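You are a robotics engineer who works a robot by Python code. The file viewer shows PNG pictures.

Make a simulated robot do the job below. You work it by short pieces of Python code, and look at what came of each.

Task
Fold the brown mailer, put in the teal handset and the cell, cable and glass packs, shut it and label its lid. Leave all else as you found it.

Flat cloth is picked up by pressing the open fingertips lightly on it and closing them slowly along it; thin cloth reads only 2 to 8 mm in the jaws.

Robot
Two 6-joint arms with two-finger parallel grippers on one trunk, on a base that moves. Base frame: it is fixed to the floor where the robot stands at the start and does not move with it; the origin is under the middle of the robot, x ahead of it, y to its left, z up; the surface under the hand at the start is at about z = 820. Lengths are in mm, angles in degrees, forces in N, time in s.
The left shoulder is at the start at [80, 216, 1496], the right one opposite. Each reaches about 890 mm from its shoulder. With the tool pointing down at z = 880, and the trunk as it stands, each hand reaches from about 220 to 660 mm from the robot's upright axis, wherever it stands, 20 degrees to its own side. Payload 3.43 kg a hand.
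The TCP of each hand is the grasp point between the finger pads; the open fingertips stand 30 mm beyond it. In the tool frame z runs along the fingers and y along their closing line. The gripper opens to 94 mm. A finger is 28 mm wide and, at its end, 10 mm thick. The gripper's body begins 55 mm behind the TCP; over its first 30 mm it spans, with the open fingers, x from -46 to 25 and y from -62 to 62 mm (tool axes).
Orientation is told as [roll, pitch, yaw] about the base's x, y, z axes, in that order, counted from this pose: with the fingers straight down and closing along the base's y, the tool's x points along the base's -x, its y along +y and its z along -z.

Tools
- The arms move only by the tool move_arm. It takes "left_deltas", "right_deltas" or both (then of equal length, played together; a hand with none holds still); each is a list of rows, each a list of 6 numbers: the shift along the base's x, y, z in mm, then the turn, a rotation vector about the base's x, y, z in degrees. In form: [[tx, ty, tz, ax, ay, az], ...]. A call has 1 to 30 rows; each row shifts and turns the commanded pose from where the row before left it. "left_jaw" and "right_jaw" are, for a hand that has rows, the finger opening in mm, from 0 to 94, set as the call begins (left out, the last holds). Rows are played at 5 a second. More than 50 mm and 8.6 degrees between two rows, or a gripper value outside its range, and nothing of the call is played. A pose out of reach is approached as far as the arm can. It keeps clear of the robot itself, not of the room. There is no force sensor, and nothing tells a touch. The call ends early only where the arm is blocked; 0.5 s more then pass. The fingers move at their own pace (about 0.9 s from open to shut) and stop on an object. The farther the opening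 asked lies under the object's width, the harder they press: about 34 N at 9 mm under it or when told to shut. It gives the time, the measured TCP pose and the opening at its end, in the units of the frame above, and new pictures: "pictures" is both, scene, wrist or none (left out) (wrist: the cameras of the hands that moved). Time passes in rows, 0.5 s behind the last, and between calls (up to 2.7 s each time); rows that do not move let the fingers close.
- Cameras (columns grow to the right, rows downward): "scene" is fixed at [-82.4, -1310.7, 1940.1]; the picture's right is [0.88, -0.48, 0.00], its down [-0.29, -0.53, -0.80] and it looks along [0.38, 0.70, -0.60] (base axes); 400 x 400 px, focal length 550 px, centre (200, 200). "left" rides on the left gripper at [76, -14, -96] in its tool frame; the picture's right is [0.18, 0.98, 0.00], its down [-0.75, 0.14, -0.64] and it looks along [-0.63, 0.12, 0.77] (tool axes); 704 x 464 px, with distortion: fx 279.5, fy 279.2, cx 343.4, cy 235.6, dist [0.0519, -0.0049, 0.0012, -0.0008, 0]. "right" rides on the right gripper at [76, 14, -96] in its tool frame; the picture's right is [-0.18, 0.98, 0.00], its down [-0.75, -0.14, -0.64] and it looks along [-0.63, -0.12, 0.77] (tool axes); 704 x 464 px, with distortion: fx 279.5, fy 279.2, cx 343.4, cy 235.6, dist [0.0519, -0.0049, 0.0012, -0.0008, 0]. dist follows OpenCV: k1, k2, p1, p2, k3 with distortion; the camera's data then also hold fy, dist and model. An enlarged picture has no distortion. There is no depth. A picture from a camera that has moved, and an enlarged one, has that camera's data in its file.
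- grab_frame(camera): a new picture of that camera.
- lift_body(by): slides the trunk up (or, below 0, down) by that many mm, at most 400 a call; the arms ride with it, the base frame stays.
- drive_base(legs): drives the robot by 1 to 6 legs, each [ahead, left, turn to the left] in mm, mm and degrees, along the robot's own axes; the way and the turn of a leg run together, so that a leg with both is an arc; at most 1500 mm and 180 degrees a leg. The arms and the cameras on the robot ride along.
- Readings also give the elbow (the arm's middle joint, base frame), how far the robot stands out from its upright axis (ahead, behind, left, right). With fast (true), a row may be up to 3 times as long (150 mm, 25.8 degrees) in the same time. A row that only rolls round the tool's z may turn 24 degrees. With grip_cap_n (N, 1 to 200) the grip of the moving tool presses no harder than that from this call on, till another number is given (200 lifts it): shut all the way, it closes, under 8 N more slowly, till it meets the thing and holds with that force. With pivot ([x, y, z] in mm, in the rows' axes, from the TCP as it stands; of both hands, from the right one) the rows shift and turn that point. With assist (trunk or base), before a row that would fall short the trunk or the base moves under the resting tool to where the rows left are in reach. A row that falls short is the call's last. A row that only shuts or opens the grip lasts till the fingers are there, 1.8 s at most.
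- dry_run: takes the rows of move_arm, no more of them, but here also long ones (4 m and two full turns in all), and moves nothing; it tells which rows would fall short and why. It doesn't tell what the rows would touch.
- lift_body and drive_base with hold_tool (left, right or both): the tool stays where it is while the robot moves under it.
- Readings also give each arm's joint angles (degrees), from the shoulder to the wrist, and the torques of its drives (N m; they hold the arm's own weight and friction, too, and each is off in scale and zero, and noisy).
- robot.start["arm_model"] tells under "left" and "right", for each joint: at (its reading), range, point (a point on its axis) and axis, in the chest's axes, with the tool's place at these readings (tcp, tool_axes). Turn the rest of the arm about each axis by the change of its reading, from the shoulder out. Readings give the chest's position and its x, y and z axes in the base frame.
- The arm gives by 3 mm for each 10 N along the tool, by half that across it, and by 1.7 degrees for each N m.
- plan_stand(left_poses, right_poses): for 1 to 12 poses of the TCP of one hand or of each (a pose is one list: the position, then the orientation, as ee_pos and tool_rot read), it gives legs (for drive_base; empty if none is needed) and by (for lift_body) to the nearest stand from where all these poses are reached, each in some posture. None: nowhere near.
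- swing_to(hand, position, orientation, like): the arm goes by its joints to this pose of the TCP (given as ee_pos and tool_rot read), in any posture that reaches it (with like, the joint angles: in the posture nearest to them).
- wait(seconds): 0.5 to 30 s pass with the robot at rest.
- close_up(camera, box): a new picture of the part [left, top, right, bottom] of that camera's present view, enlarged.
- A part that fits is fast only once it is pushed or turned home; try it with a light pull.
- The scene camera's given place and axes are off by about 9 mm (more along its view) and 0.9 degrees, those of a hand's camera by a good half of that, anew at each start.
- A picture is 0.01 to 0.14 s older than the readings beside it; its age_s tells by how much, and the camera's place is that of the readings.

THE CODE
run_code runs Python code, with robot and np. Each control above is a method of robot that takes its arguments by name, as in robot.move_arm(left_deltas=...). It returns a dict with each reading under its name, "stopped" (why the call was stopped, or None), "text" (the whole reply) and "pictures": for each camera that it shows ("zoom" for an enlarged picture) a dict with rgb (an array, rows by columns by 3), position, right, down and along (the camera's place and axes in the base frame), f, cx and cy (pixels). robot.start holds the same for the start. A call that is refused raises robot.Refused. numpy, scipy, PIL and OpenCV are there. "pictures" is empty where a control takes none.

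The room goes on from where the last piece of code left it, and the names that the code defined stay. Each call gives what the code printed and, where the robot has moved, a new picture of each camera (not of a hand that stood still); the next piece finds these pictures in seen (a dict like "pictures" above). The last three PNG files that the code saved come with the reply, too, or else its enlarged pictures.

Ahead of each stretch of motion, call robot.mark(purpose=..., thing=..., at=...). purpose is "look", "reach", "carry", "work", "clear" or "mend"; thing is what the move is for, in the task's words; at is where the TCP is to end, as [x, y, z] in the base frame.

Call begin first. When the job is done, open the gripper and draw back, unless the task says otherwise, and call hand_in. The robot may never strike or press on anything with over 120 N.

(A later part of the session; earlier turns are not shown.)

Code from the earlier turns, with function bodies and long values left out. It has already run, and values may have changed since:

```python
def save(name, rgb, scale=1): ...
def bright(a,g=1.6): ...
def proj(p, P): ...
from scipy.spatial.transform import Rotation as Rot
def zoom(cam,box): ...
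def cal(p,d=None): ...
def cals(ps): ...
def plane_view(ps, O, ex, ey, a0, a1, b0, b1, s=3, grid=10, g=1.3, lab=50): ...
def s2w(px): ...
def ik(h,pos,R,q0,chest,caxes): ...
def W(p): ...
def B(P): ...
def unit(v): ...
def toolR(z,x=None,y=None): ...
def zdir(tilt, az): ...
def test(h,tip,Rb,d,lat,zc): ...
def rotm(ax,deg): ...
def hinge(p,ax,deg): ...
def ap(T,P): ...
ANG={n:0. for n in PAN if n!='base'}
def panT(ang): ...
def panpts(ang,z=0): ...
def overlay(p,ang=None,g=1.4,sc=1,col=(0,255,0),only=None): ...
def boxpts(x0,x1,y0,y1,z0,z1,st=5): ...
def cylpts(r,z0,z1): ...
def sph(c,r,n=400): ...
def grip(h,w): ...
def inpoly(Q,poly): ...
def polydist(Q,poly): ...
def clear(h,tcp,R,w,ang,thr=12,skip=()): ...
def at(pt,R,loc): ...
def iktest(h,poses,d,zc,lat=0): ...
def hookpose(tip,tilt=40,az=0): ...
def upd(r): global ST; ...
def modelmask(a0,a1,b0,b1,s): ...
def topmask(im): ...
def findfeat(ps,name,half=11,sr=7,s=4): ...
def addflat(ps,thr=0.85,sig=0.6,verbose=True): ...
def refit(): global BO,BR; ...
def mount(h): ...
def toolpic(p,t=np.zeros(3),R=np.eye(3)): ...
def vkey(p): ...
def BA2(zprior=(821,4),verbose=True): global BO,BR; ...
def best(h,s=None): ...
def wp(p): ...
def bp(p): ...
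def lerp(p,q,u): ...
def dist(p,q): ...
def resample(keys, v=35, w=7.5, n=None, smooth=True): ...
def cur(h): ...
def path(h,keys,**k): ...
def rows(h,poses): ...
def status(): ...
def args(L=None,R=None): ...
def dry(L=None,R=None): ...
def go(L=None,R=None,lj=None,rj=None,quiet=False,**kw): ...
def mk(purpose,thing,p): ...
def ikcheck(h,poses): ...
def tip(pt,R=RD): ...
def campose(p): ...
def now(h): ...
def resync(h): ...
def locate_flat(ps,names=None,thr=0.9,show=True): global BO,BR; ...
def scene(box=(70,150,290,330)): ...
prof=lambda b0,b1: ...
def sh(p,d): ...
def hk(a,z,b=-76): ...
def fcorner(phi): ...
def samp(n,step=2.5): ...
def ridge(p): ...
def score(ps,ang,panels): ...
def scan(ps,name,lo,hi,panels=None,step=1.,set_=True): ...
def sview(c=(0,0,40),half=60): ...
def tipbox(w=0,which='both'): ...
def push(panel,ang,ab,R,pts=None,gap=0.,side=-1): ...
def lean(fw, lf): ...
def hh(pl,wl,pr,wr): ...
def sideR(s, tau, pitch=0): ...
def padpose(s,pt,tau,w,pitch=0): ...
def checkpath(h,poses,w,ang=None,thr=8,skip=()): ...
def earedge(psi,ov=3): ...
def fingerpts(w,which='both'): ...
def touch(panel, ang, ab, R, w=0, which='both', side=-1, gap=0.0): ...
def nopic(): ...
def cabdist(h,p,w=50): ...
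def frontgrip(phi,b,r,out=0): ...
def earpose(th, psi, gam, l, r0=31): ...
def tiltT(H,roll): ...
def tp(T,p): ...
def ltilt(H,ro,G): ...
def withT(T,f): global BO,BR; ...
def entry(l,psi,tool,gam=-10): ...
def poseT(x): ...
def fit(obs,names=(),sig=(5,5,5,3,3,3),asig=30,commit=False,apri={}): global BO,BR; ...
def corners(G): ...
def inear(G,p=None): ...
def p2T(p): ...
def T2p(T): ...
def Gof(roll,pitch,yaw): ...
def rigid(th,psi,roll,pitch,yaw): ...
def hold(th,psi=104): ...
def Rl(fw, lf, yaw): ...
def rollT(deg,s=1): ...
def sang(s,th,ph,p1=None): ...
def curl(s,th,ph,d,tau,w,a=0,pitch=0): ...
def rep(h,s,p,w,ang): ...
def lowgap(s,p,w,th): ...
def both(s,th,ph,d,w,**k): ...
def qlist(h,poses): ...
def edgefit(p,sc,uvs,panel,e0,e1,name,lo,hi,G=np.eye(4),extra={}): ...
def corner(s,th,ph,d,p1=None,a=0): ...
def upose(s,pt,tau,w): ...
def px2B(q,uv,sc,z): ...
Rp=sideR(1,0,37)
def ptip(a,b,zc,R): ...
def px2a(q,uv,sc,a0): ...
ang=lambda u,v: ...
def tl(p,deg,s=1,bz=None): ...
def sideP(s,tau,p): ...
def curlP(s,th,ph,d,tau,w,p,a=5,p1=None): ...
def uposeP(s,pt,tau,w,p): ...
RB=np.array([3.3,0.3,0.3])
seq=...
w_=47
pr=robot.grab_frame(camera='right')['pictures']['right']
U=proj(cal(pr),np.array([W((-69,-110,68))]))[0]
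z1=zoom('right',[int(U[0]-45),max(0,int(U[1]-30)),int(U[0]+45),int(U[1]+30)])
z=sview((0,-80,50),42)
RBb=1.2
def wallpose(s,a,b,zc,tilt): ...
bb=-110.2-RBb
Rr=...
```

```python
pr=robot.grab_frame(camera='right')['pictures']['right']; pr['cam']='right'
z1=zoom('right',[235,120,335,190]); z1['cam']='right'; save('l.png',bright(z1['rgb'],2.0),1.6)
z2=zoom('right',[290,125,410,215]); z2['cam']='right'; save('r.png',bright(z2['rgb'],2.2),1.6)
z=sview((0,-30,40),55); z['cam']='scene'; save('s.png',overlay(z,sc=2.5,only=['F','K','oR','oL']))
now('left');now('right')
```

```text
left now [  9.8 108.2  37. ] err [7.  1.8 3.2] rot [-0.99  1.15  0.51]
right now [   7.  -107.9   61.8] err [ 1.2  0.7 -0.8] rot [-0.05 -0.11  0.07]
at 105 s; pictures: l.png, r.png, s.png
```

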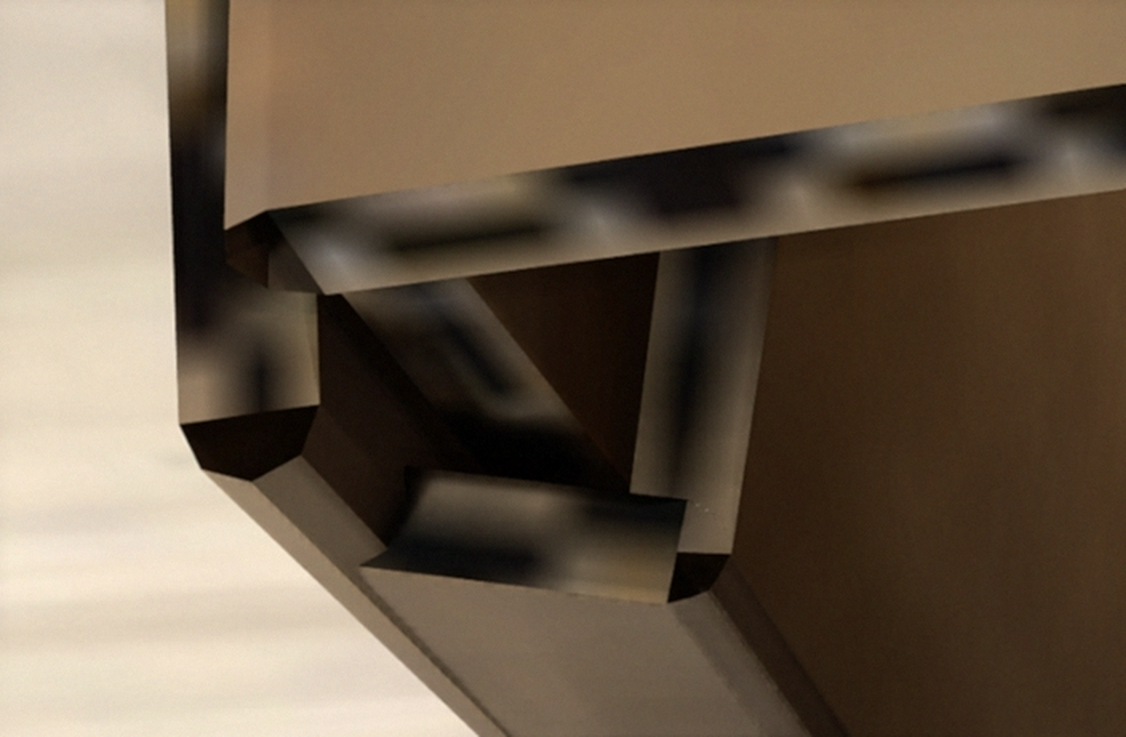

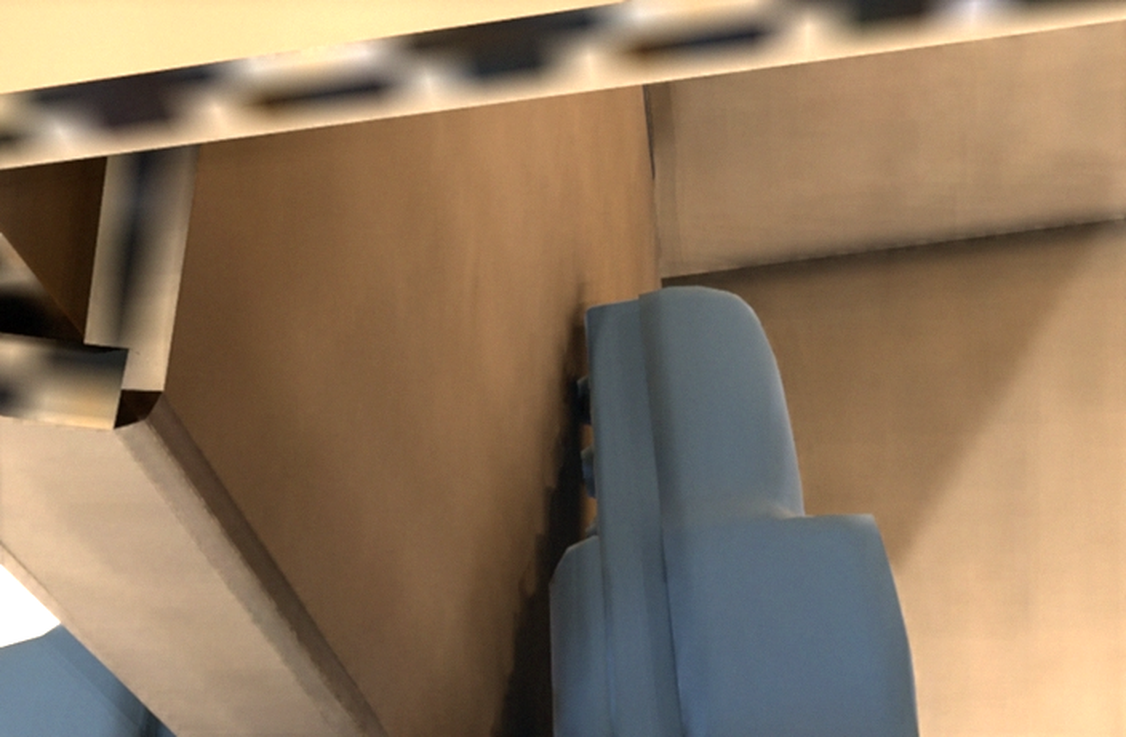

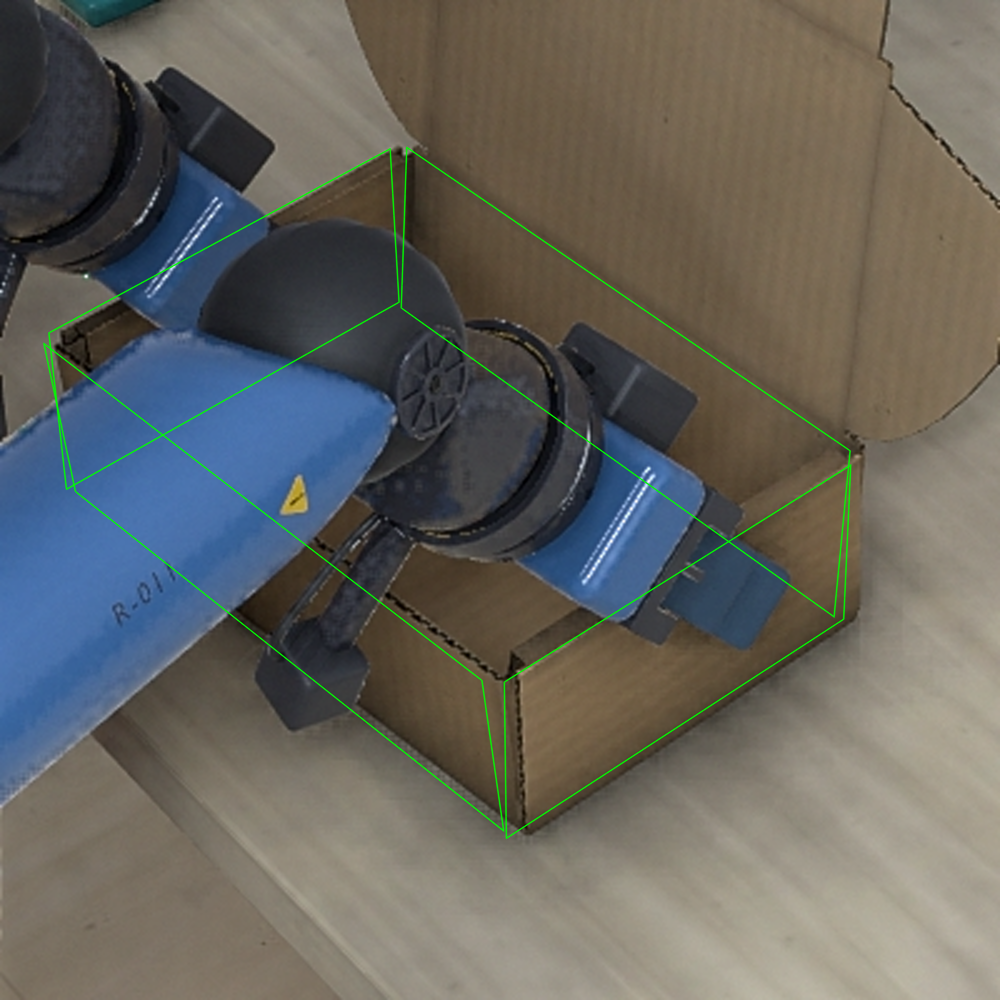

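```python
ANG.update(sang(-1,90,170,74))
obs=[(z1,1.6,(181,424),'oR',(-73,-181.5,-2)),(z1,1.6,(318,405),'oR',(-73,-181.5,0)),(z1,1.6,(362,566),'sR',(-69,-181.5,-2)),(z1,1.6,(667,602),'sR',(-69,-188,-2)),(z1,1.6,(732,553),'iR',(-69,-188,-2)),(z1,1.6,(270,210),'F',(-139.7,-110.3,-2)),
     (z2,1.6,(654,175),'iR',(50,-256,-2)),(pr,1,(651,74),'iL',(68,254.3,-2)),(pr,1,(345,254),'K',(139.7,-110.3)),
     (z,2.5,(527,833),'oR',(-73,-113.3,-2)),(z,2.5,(856,618),'oR',(73,-113.3,-2)),(z,2.5,(864,452),'oR',(73,-181.5,-2)),(z,2.5,(60,334),'oL',(-73,181.5,-2)),(z,2.5,(401,148),'oL',(73,181.5,-2))]
G=fit(obs,['oR','sR','iR','F','K'],sig=(8,5,1,.5,.5,2),commit=True)
q=cal(z1); print(px2a(q,(181,424),1.6,-73).round(1),px2a(q,(732,553),1.6,-69).round(1),px2a(q,(778,238),1.6,-68.7).round(1))
print(cur('right')[0],bp(now('right'))[0],cur('left')[0])
```

```text
pose [ 5.9 -2.6 -3.4 -1.5 -0.1 -0.6] {'oR': 89.7, 'sR': 84.4, 'iR': 83.2, 'F': 83.7, 'K': 91.5} res [ 0.9  0.9  0.9  0.4  0.2  0.4  0.7 47.8  0.2  1.6  2.2  2.4  2.2  3.3]
[ -73.  -113.3   65.7] [ -69.  -104.6   67.5] [ -68.7 -103.4   61.1]
right now [   2.3 -105.3   61.8] err [ 1.2  0.7 -0.8] rot [-0.05 -0.11  0.07]
[   1.025811   -106.00627212   62.57429142] [   2.25921681 -105.29291865   61.78787511] [ -4.27294776 108.89949393  33.79964566]
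at 105 s; pictures: none, as the robot has not moved
```

```python
ANG.update(sang(-1,90,170,74)); ANG.update({'F':85,'K':85})
G=fit(obs[:7]+obs[8:],['oR','sR','iR','F','K'],sig=(8,5,.7,.3,.3,2),commit=True)
q=cal(z1); print(px2a(q,(181,424),1.6,-73).round(1),px2a(q,(732,553),1.6,-69).round(1),px2a(q,(778,238),1.6,-68.7).round(1))
act=bp(now('right')); print(cur('right')[0],act[0],cur('left')[0]); print((act[0]+act[1]@[13,9,30]).round(1),(act[0]+act[1]@[13,-9,30]).round(1)); print(Rot.from_matrix(cur('right')[1]@Rp.T).as_rotvec(degrees=True))
save('s.png',overlay(z,sc=2.5,only=['F','K','oR','oL']))
```

```text
pose [-0.9  1.  -1.2 -0.1 -0.2  0.8] {'oR': 90.9, 'sR': 80.4, 'iR': 88.6, 'F': 84.7, 'K': 90.6} res [0.6 0.6 0.6 0.2 0.2 1.  0.4 0.7 1.3 1.4 2.3 1.  0.8]
[ -73.  -113.6   65.4] [ -69.  -104.8   67.2] [ -68.7 -103.6   60.8]
right now [   1.7 -106.4   61.8] err [ 1.2  0.7 -0.8] rot [-0.05 -0.11  0.07]
[   0.45061375 -107.04673231   62.57429142] [   1.69385477 -106.3506613    61.78787511] [ -1.84847759 107.91205282  33.79964566]
[ 10.5 -98.2  30.1] [  11.  -116.2   30.7]
[-1.93015597 -2.44706806  1.58490036]
at 105 s; pictures: s.png
```

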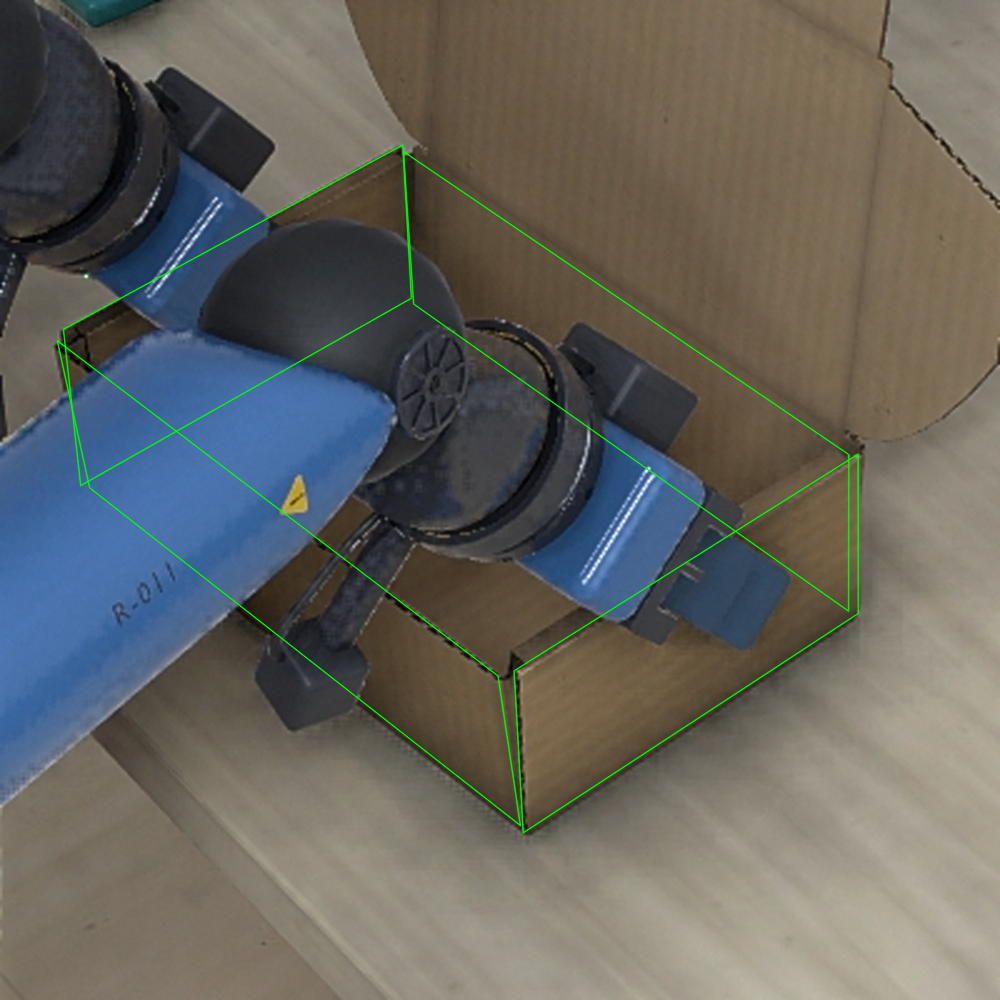

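```python
c=cur('right'); k1=wallpose(-1,19,-104.2,16.5,0)
mk('mend','right inner wall of the mailer',k1)
r=go(R=[sh(c,(0,1,0)),sh(c,(0,2,0)),lerp(sh(c,(0,2,0)),k1,.5),k1],rj=27)
k2=wallpose(-1,19,-110.7,17.5,4.5)
mk('work','right inner wall of the mailer',k2)
r=go(R=[k2,k2,k2],rj=10)
pr=robot.grab_frame(camera='right')['pictures']['right']; pr['cam']='right'
U=proj(cal(pr),np.array([W((-69,-110,68))]))[0]; print(U)
z1=zoom('right',[int(U[0]-50),max(0,int(U[1]-40)),int(U[0]+50),int(U[1]+30)]); z1['cam']='right'; save('l.png',bright(z1['rgb'],2.0),1.6)
```

```text
left cmd [ -1.8 107.9  33.8] err [5.5 0.7 3.9] fk err [6.6 1.7 4.3] rot [-1.2  1.3  0.6] jaw 13.0 q [-33. -16. 103. -27. -62.  50.] tq [-0.9   4.52  4.62  0.6   0.55 -0.33]
right cmd [   0.9 -104.2   48.9] err [ 0.6 -1.5 -1.6] fk err [ 2.   0.8 -2.1] rot [-0.8  0.5 -0.2] jaw 27.6 q [-21. -16. 104. -10. -53.  15.] tq [-0.79  3.48  5.14  0.37  0.55 -0.06]
t 106.4 chest [-14.3, -193.1, 1440.4] stopped None
left cmd [ -1.8 107.9  33.8] err [5.7 0.  3.4] fk err [7.  0.6 4.6] rot [-1.1  1.3  0.3] jaw 13.0 q [-33. -16. 103. -27. -62.  49.] tq [-0.36  3.54  4.22  0.24  0.54 -0.18]
right cmd [   0.9 -112.2   49.9] err [-0.4  0.6 -2.8] fk err [ 1.3  1.2 -1.7] rot [-0.3  0.4 -0.2] jaw 14.8 q [-22. -16. 104. -14. -54.  16.] tq [-0.36  3.95  5.71 -0.7   0.42 -0.21]
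t 107.7 chest [-14.1, -193.2, 1440.4] stopped None
[282.08365465 223.96350367]
at 108 s; pictures: scene, right, l.png
```

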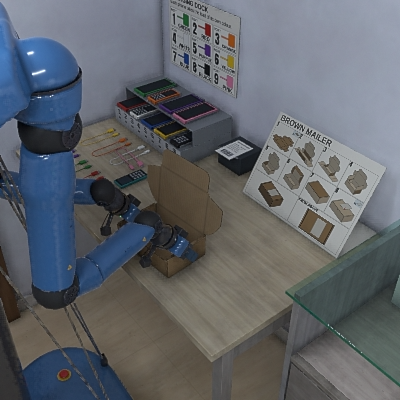

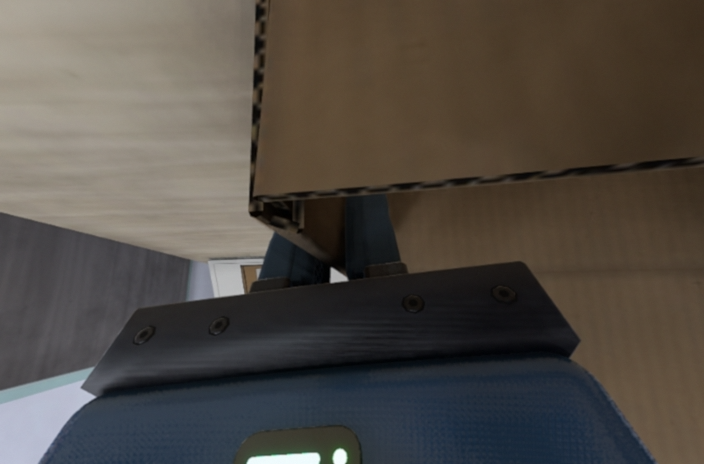

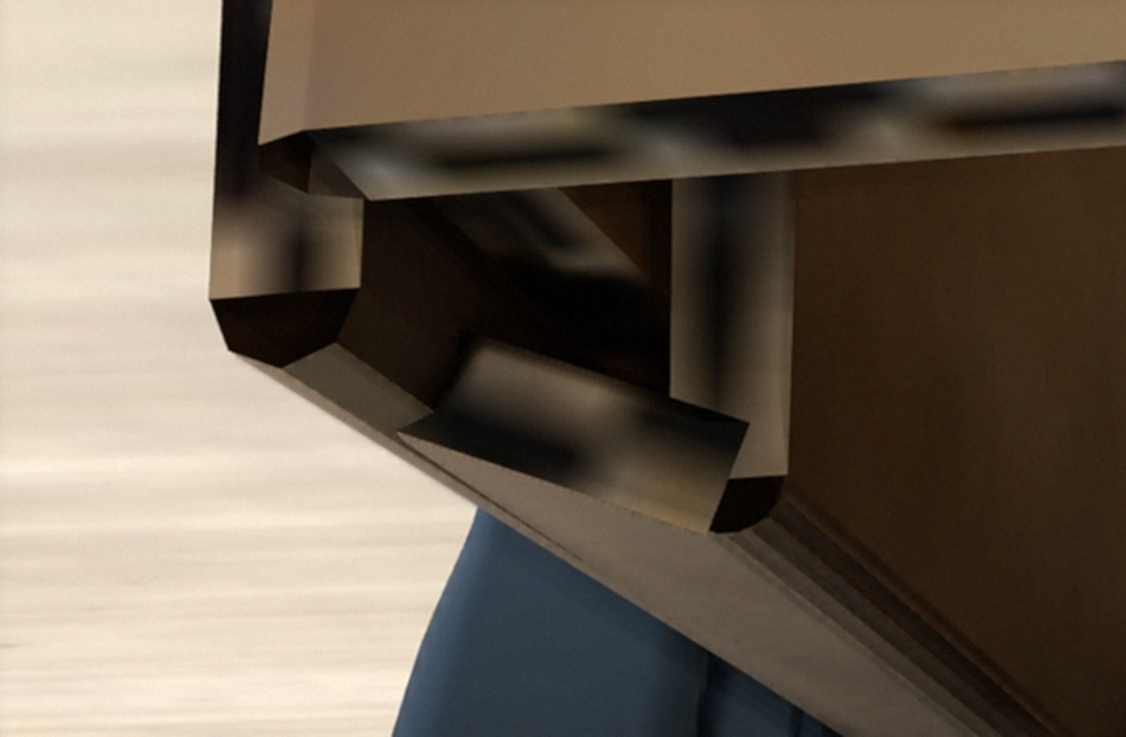

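```python
q=cal(z1); P={}
for nm,uv,a0 in [('i_lo',(795,171),-68.75),('i_hi',(787,474),-69),('i2_lo',(673,180),-68.75),('i2_hi',(669,396),-68.95),('o_lo',(222,0),-73),('o_hi',(211,299),-73),('o2_lo',(364,200),-73),('o2_hi',(359,288),-73),('s1',(710,532),-69),('s2',(398,433),-69),('f1',(1126,60),-77),('f2',(305,131),-77)]:
    P[nm]=px2a(q,uv,1.6,a0); print(nm,P[nm].round(2))
print(ang('i_lo','i_hi'),ang('i2_lo','i2_hi'),ang('o_lo','o_hi'),ang('o2_lo','o2_hi'),ang('s2','s1'),ang('f1','f2'))
act=bp(now('right')); print('palm edge',(act[0]+act[1]@[25,0,-55]).round(1))
```

```text
i_lo [ -68.75 -105.67   63.15]
i_hi [ -69.   -105.69   69.07]
i2_lo [ -68.75 -108.04   63.15]
i2_hi [ -68.95 -107.96   67.44]
o_lo [ -73.   -115.06   60.76]
o_hi [ -73.   -114.94   66.39]
o2_lo [ -73.   -112.2    64.76]
o2_hi [ -73.   -112.22   66.38]
s1 [ -69.   -107.12   70.07]
s2 [ -69.   -113.16   67.83]
f1 [-77.   -98.01  64.97]
f2 [ -77.   -111.42   65.09]
-0.17010438226383895 1.0150495402850785 1.2455517071451876 -0.6131828016570406 69.64913653289972 -89.49855271252335
right now [   0.1 -110.1   49.3] err [-0.8  2.1 -0.6] rot [-0.34  0.39 -0.05]
palm edge [ -52.7 -107.6   78.4]
at 108 s; pictures: none, as the robot has not moved
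```

```python
c=cur('right')
r=go(R=[c,sh(c,(0,0,-5)),sh(c,(0,0,-10)),sh(c,(0,0,-14.5))],rj=13.2)
pr=robot.grab_frame(camera='right')['pictures']['right']; pr['cam']='right'
U=proj(cal(pr),np.array([W((-69,-110,68))]))[0]; print(U)
z1=zoom('right',[int(U[0]-50),max(0,int(U[1]-45)),int(U[0]+50),int(U[1]+25)]); z1['cam']='right'; save('l.png',bright(z1['rgb'],2.0),1.6)
zl=zoom('left',[335,222,435,292]); zl['cam']='left'; save('r.png',bright(zl['rgb'],1.8),1.6)
```

```text
left cmd [ -1.8 107.9  33.8] err [5.6 0.  3.4] fk err [5.  0.3 4.7] rot [-1.3  1.3  0.4] jaw 13.0 q [-33. -16. 103. -27. -62.  49.] tq [-0.87  3.45  4.38  0.57  0.32 -0.14]
right cmd [   0.9 -112.2   35.4] err [-2.1 -0.4  3.6] fk err [-0.5  0.7  4.8] rot [-0.3  0.4 -0.3] jaw 16.1 q [-22. -15. 102. -14. -52.  16.] tq [-2.29 -1.49 -0.64  1.03 -0.66 -0.11]
t 108.9 chest [-17.0, -194.1, 1440.9] stopped None
[281.23853882 271.45098977]
at 109 s; pictures: scene, right, l.png, r.png
```

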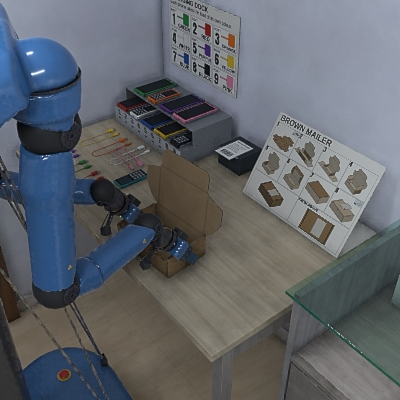

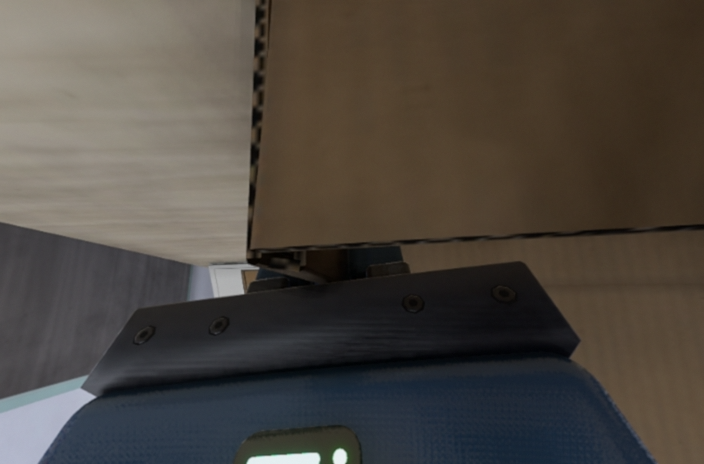

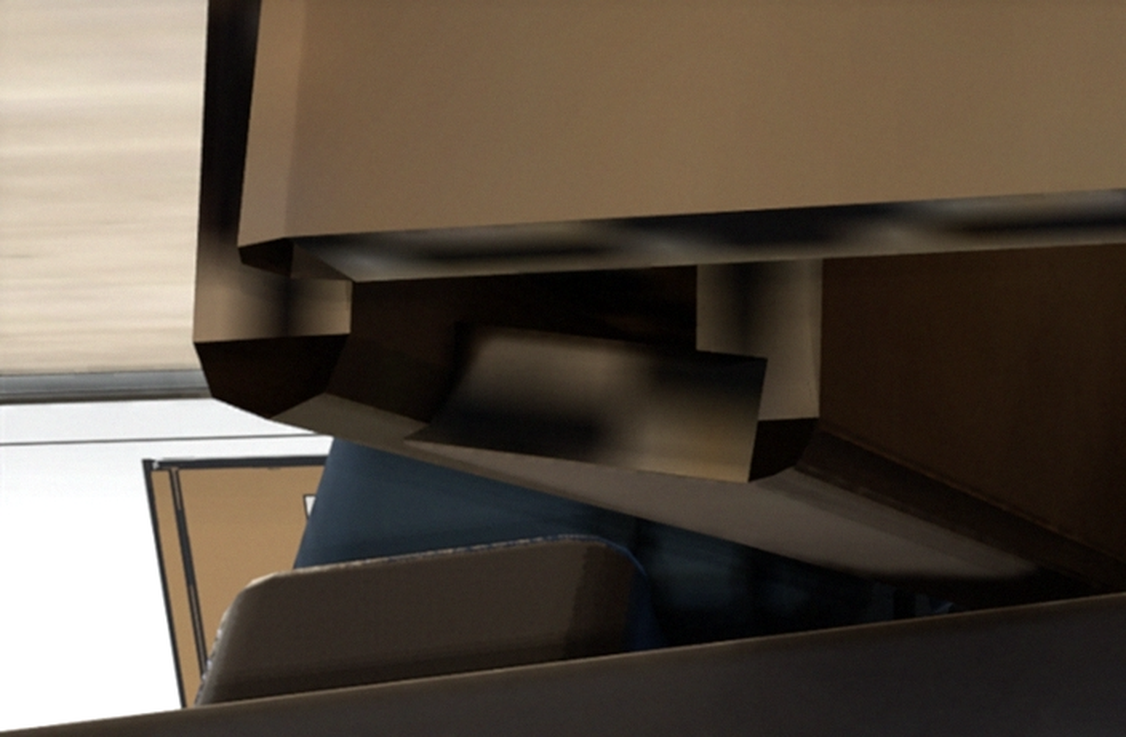

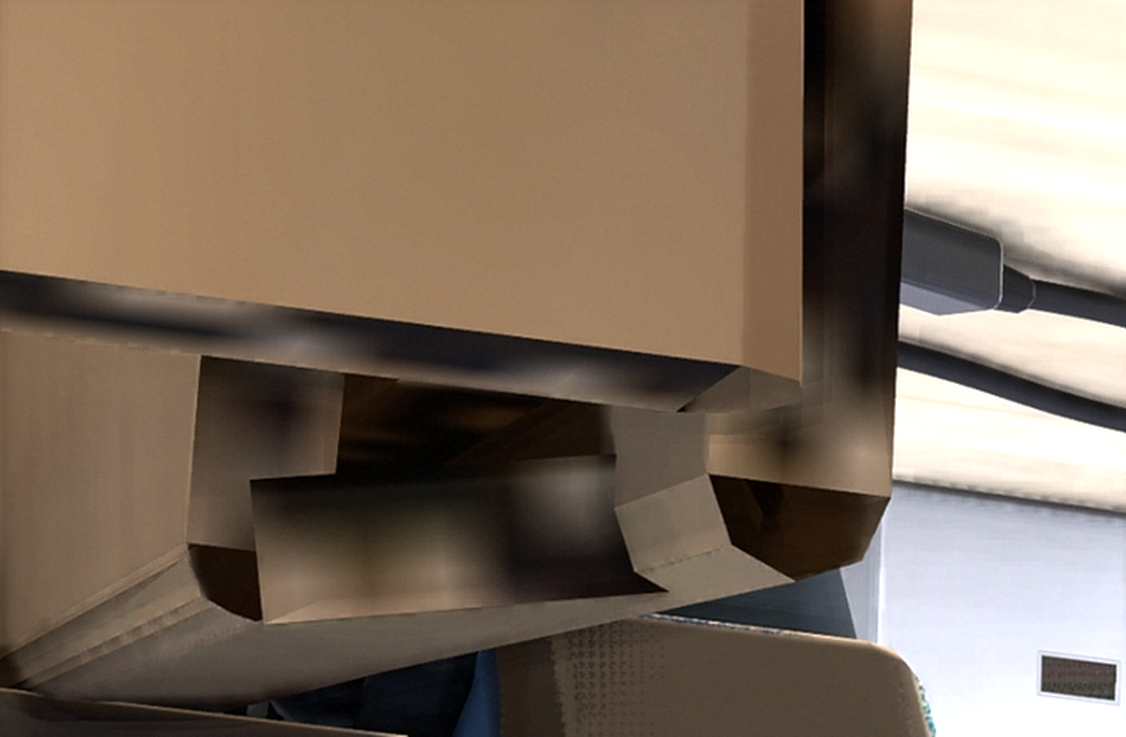

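```python
ANG.update(sang(-1,90,180,80)); ANG.update({'F':85,'K':85,'eFR':89,'eKR':89,'eFL':89,'eKL':89})
a1=zoom('scene',[0,100,130,230]); save('l.png',bright(a1['rgb'],1.4),2.5)
a2=zoom('scene',[100,70,290,260]); save('s.png',bright(a2['rgb'],1.4),2.5)
a3=zoom('scene',[270,200,400,400]); save('r.png',bright(a3['rgb'],1.4),2.5)
```

```text
at 109 s; pictures: l.png, s.png, r.png
```

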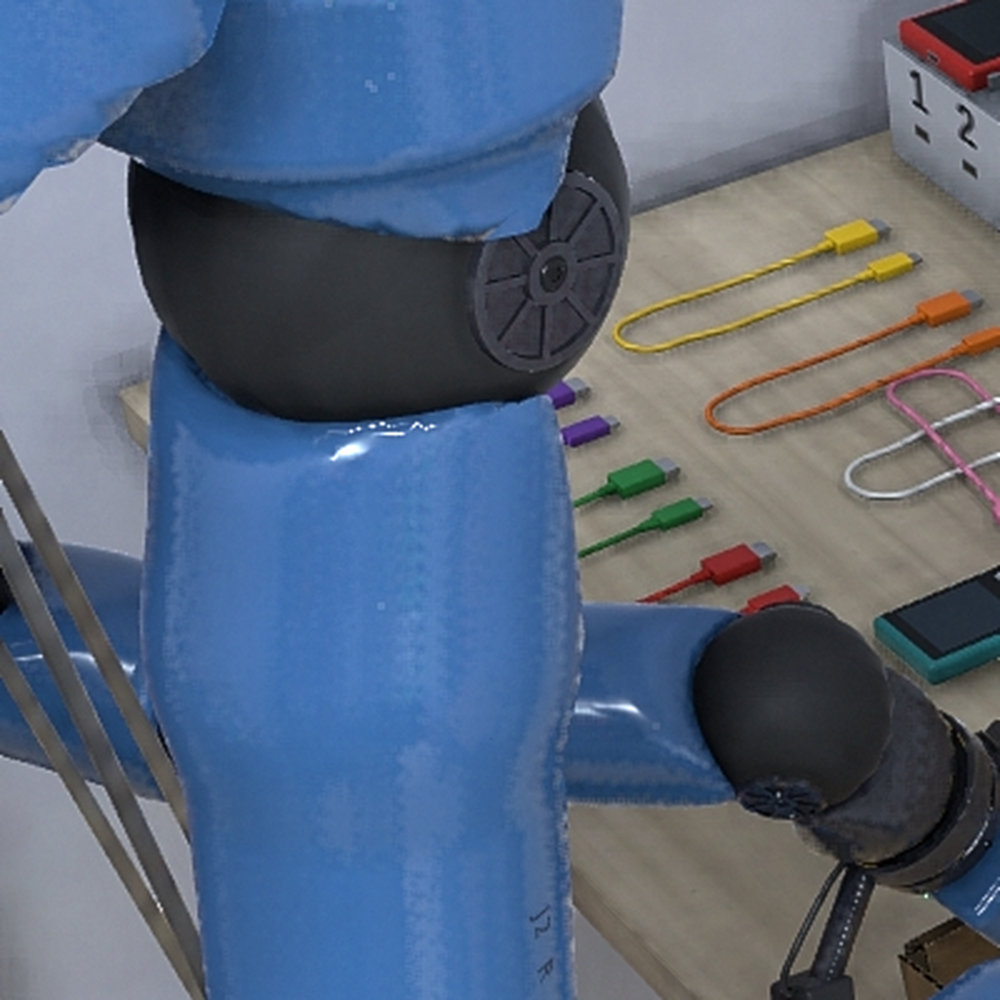

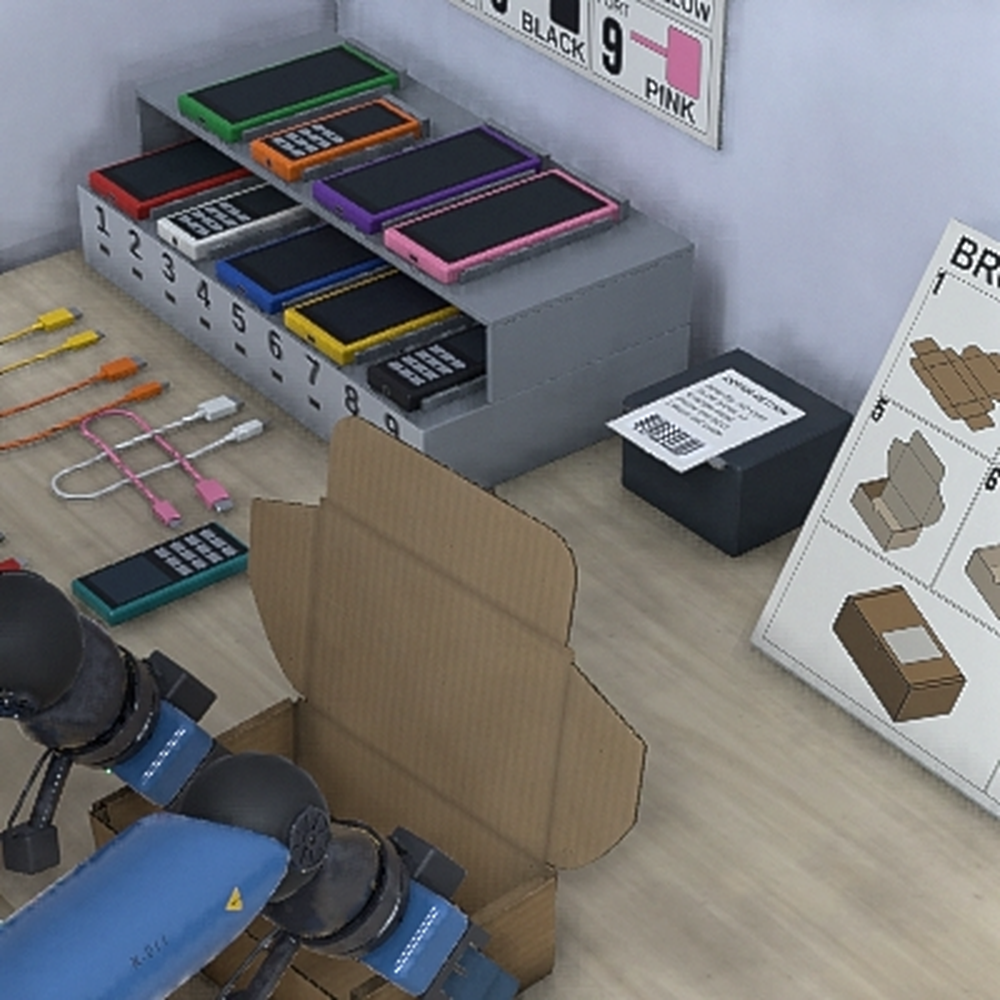

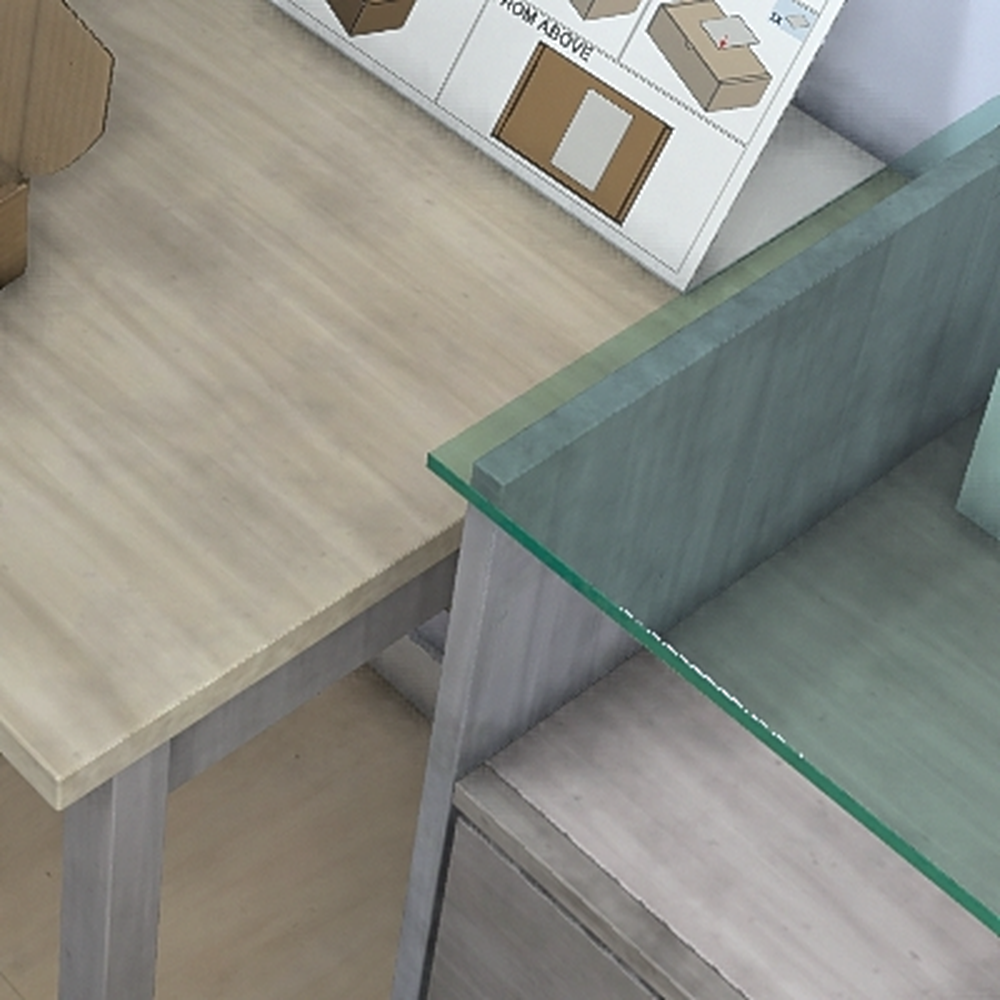

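```python
sp=robot.start['pictures']
save('l.png',bright(sp['left']['rgb'],1.3),1.8); save('r.png',bright(sp['right']['rgb'],1.3),1.8); save('s.png',bright(sp['scene']['rgb'],1.3),2.8)
import os; print(os.listdir('.'))
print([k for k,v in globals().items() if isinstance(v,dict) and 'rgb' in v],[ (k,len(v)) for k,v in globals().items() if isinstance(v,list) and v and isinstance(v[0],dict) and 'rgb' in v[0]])
```

```text
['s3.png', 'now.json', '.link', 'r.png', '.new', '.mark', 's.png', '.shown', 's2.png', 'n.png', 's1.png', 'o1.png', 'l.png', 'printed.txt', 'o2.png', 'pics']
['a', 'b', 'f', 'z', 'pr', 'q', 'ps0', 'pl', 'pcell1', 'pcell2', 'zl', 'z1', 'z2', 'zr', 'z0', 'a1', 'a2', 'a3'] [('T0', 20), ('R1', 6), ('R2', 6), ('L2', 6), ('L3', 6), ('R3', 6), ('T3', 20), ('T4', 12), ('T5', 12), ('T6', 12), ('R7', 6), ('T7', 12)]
at 109 s; pictures: l.png, r.png, s.png
```

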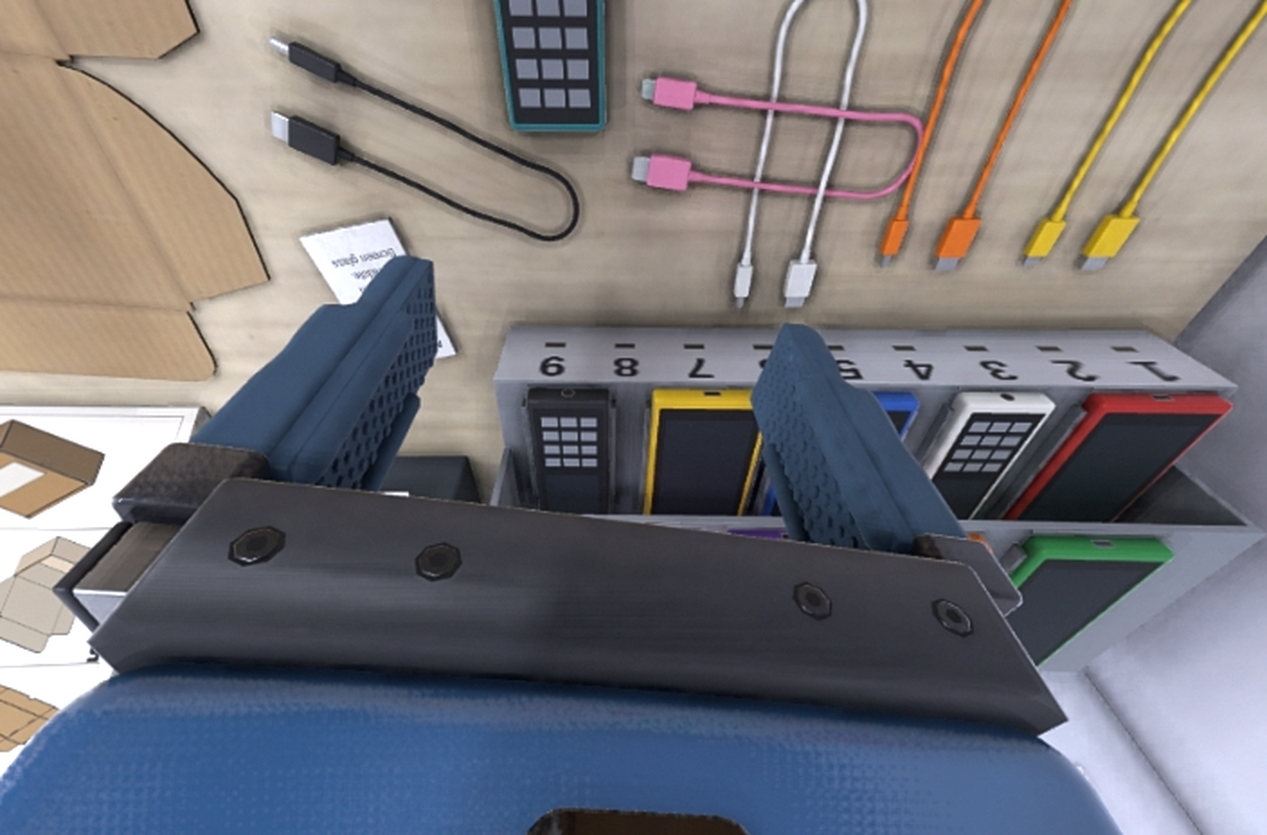

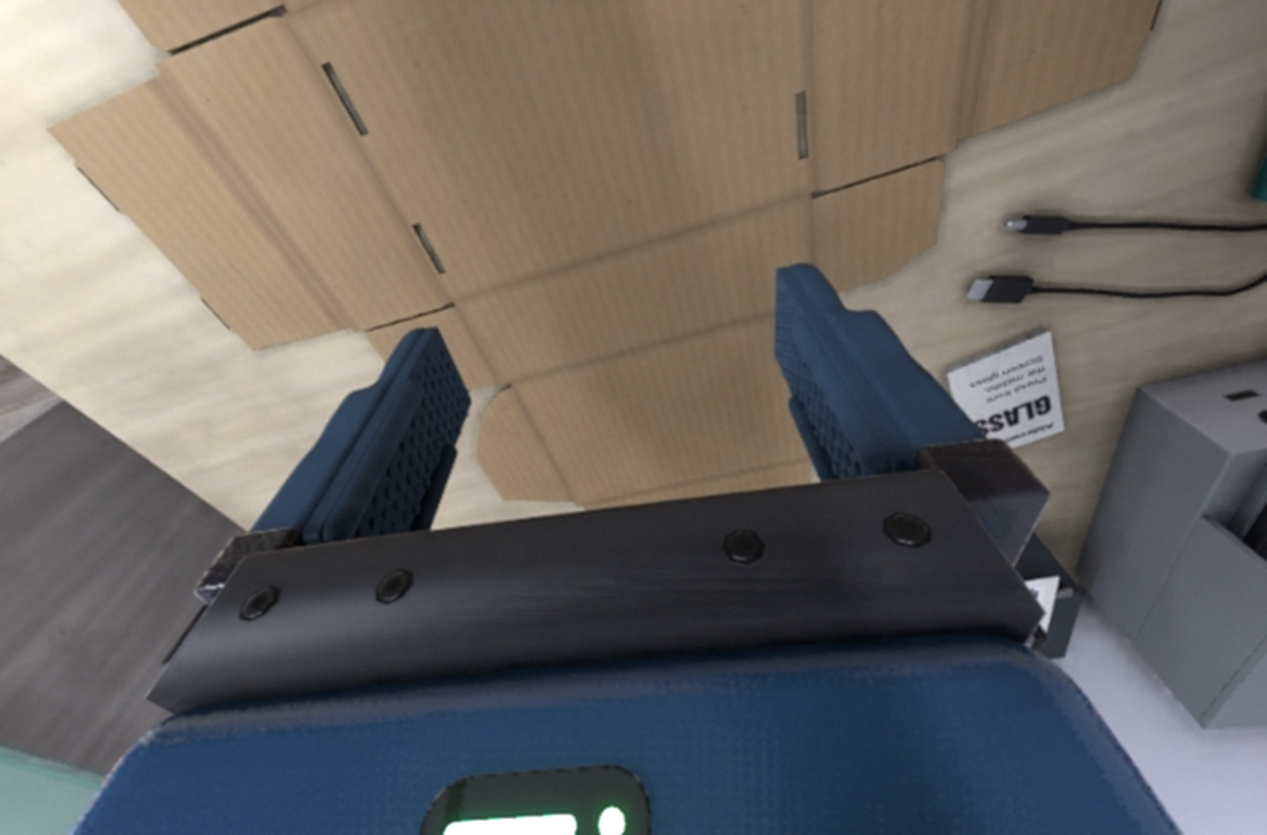

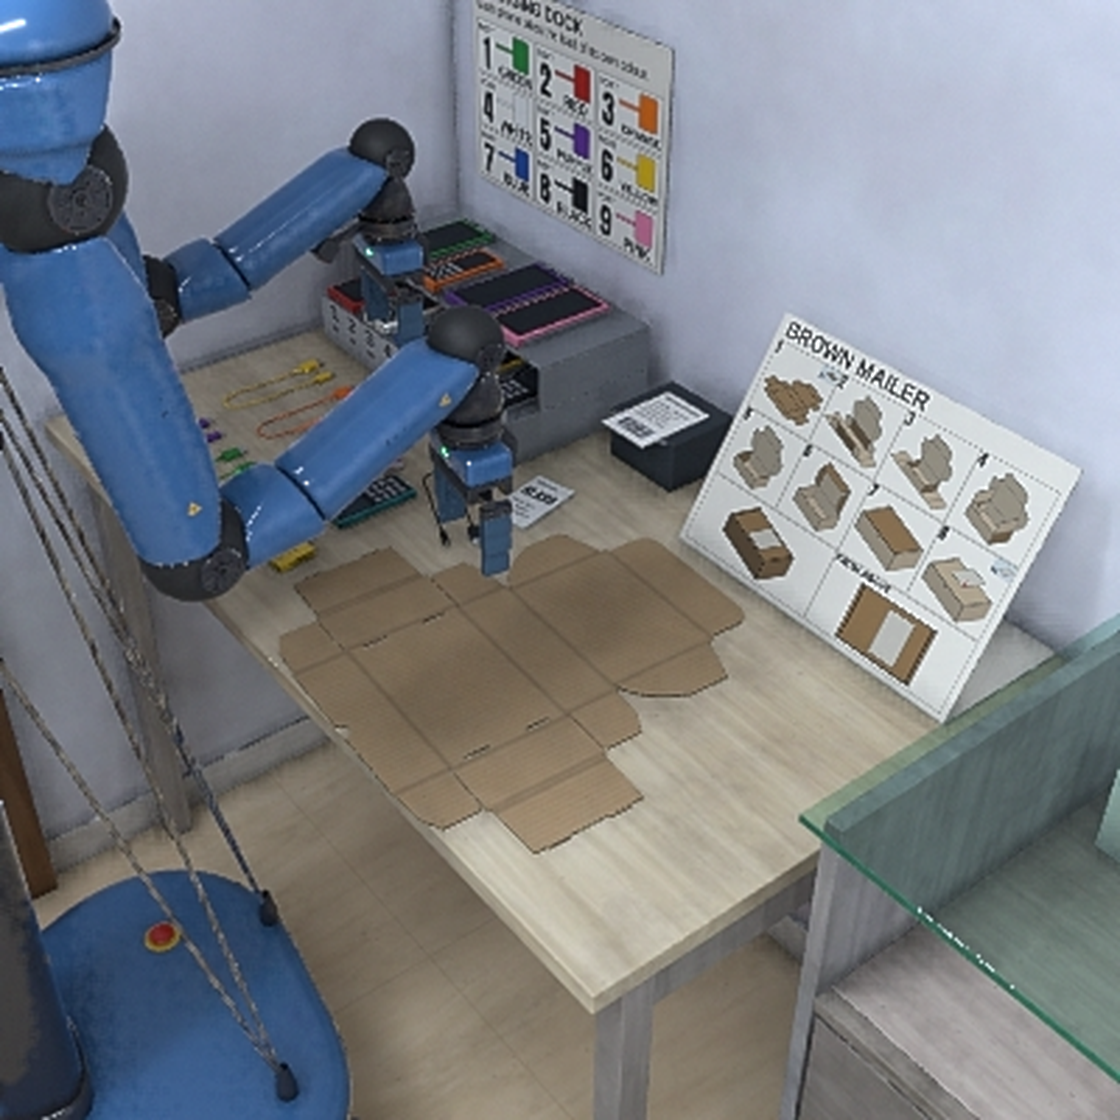

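```python
print(os.listdir('pics')[:20],len(os.listdir('pics')))
def tview(ps,name):
    ex=np.array([np.cos(np.radians(9.8)),np.sin(np.radians(9.8)),0]); ey=np.array([-ex[1],ex[0],0])
    H=plane_view(ps,np.array([0,0,821.]),ex,ey,200,960,-620,720,s=0.9,grid=100,g=1.3,lab=100); save(name,H)
for nm,fn in (('T3','s.png'),('L2','l.png'),('L3','r.png')):
    tview(globals()[nm],fn)
```

```text
['011_zoom.png', '106_zoom.png', '001_scene.png', '366_zoom.png', '458_zoom.json', '272_zoom.png', '298_zoom.json', '252_zoom.png', '176_zoom.json', '477_zoom.json', '090_zoom.json', '196_zoom.json', '050_zoom.json', '336_scene.png', '258_zoom.png', '511_scene.json', '351_scene.json', '316_zoom.json', '522_right.json', '534_zoom.png'] 1244
at 109 s; pictures: s.png, l.png, r.png
```

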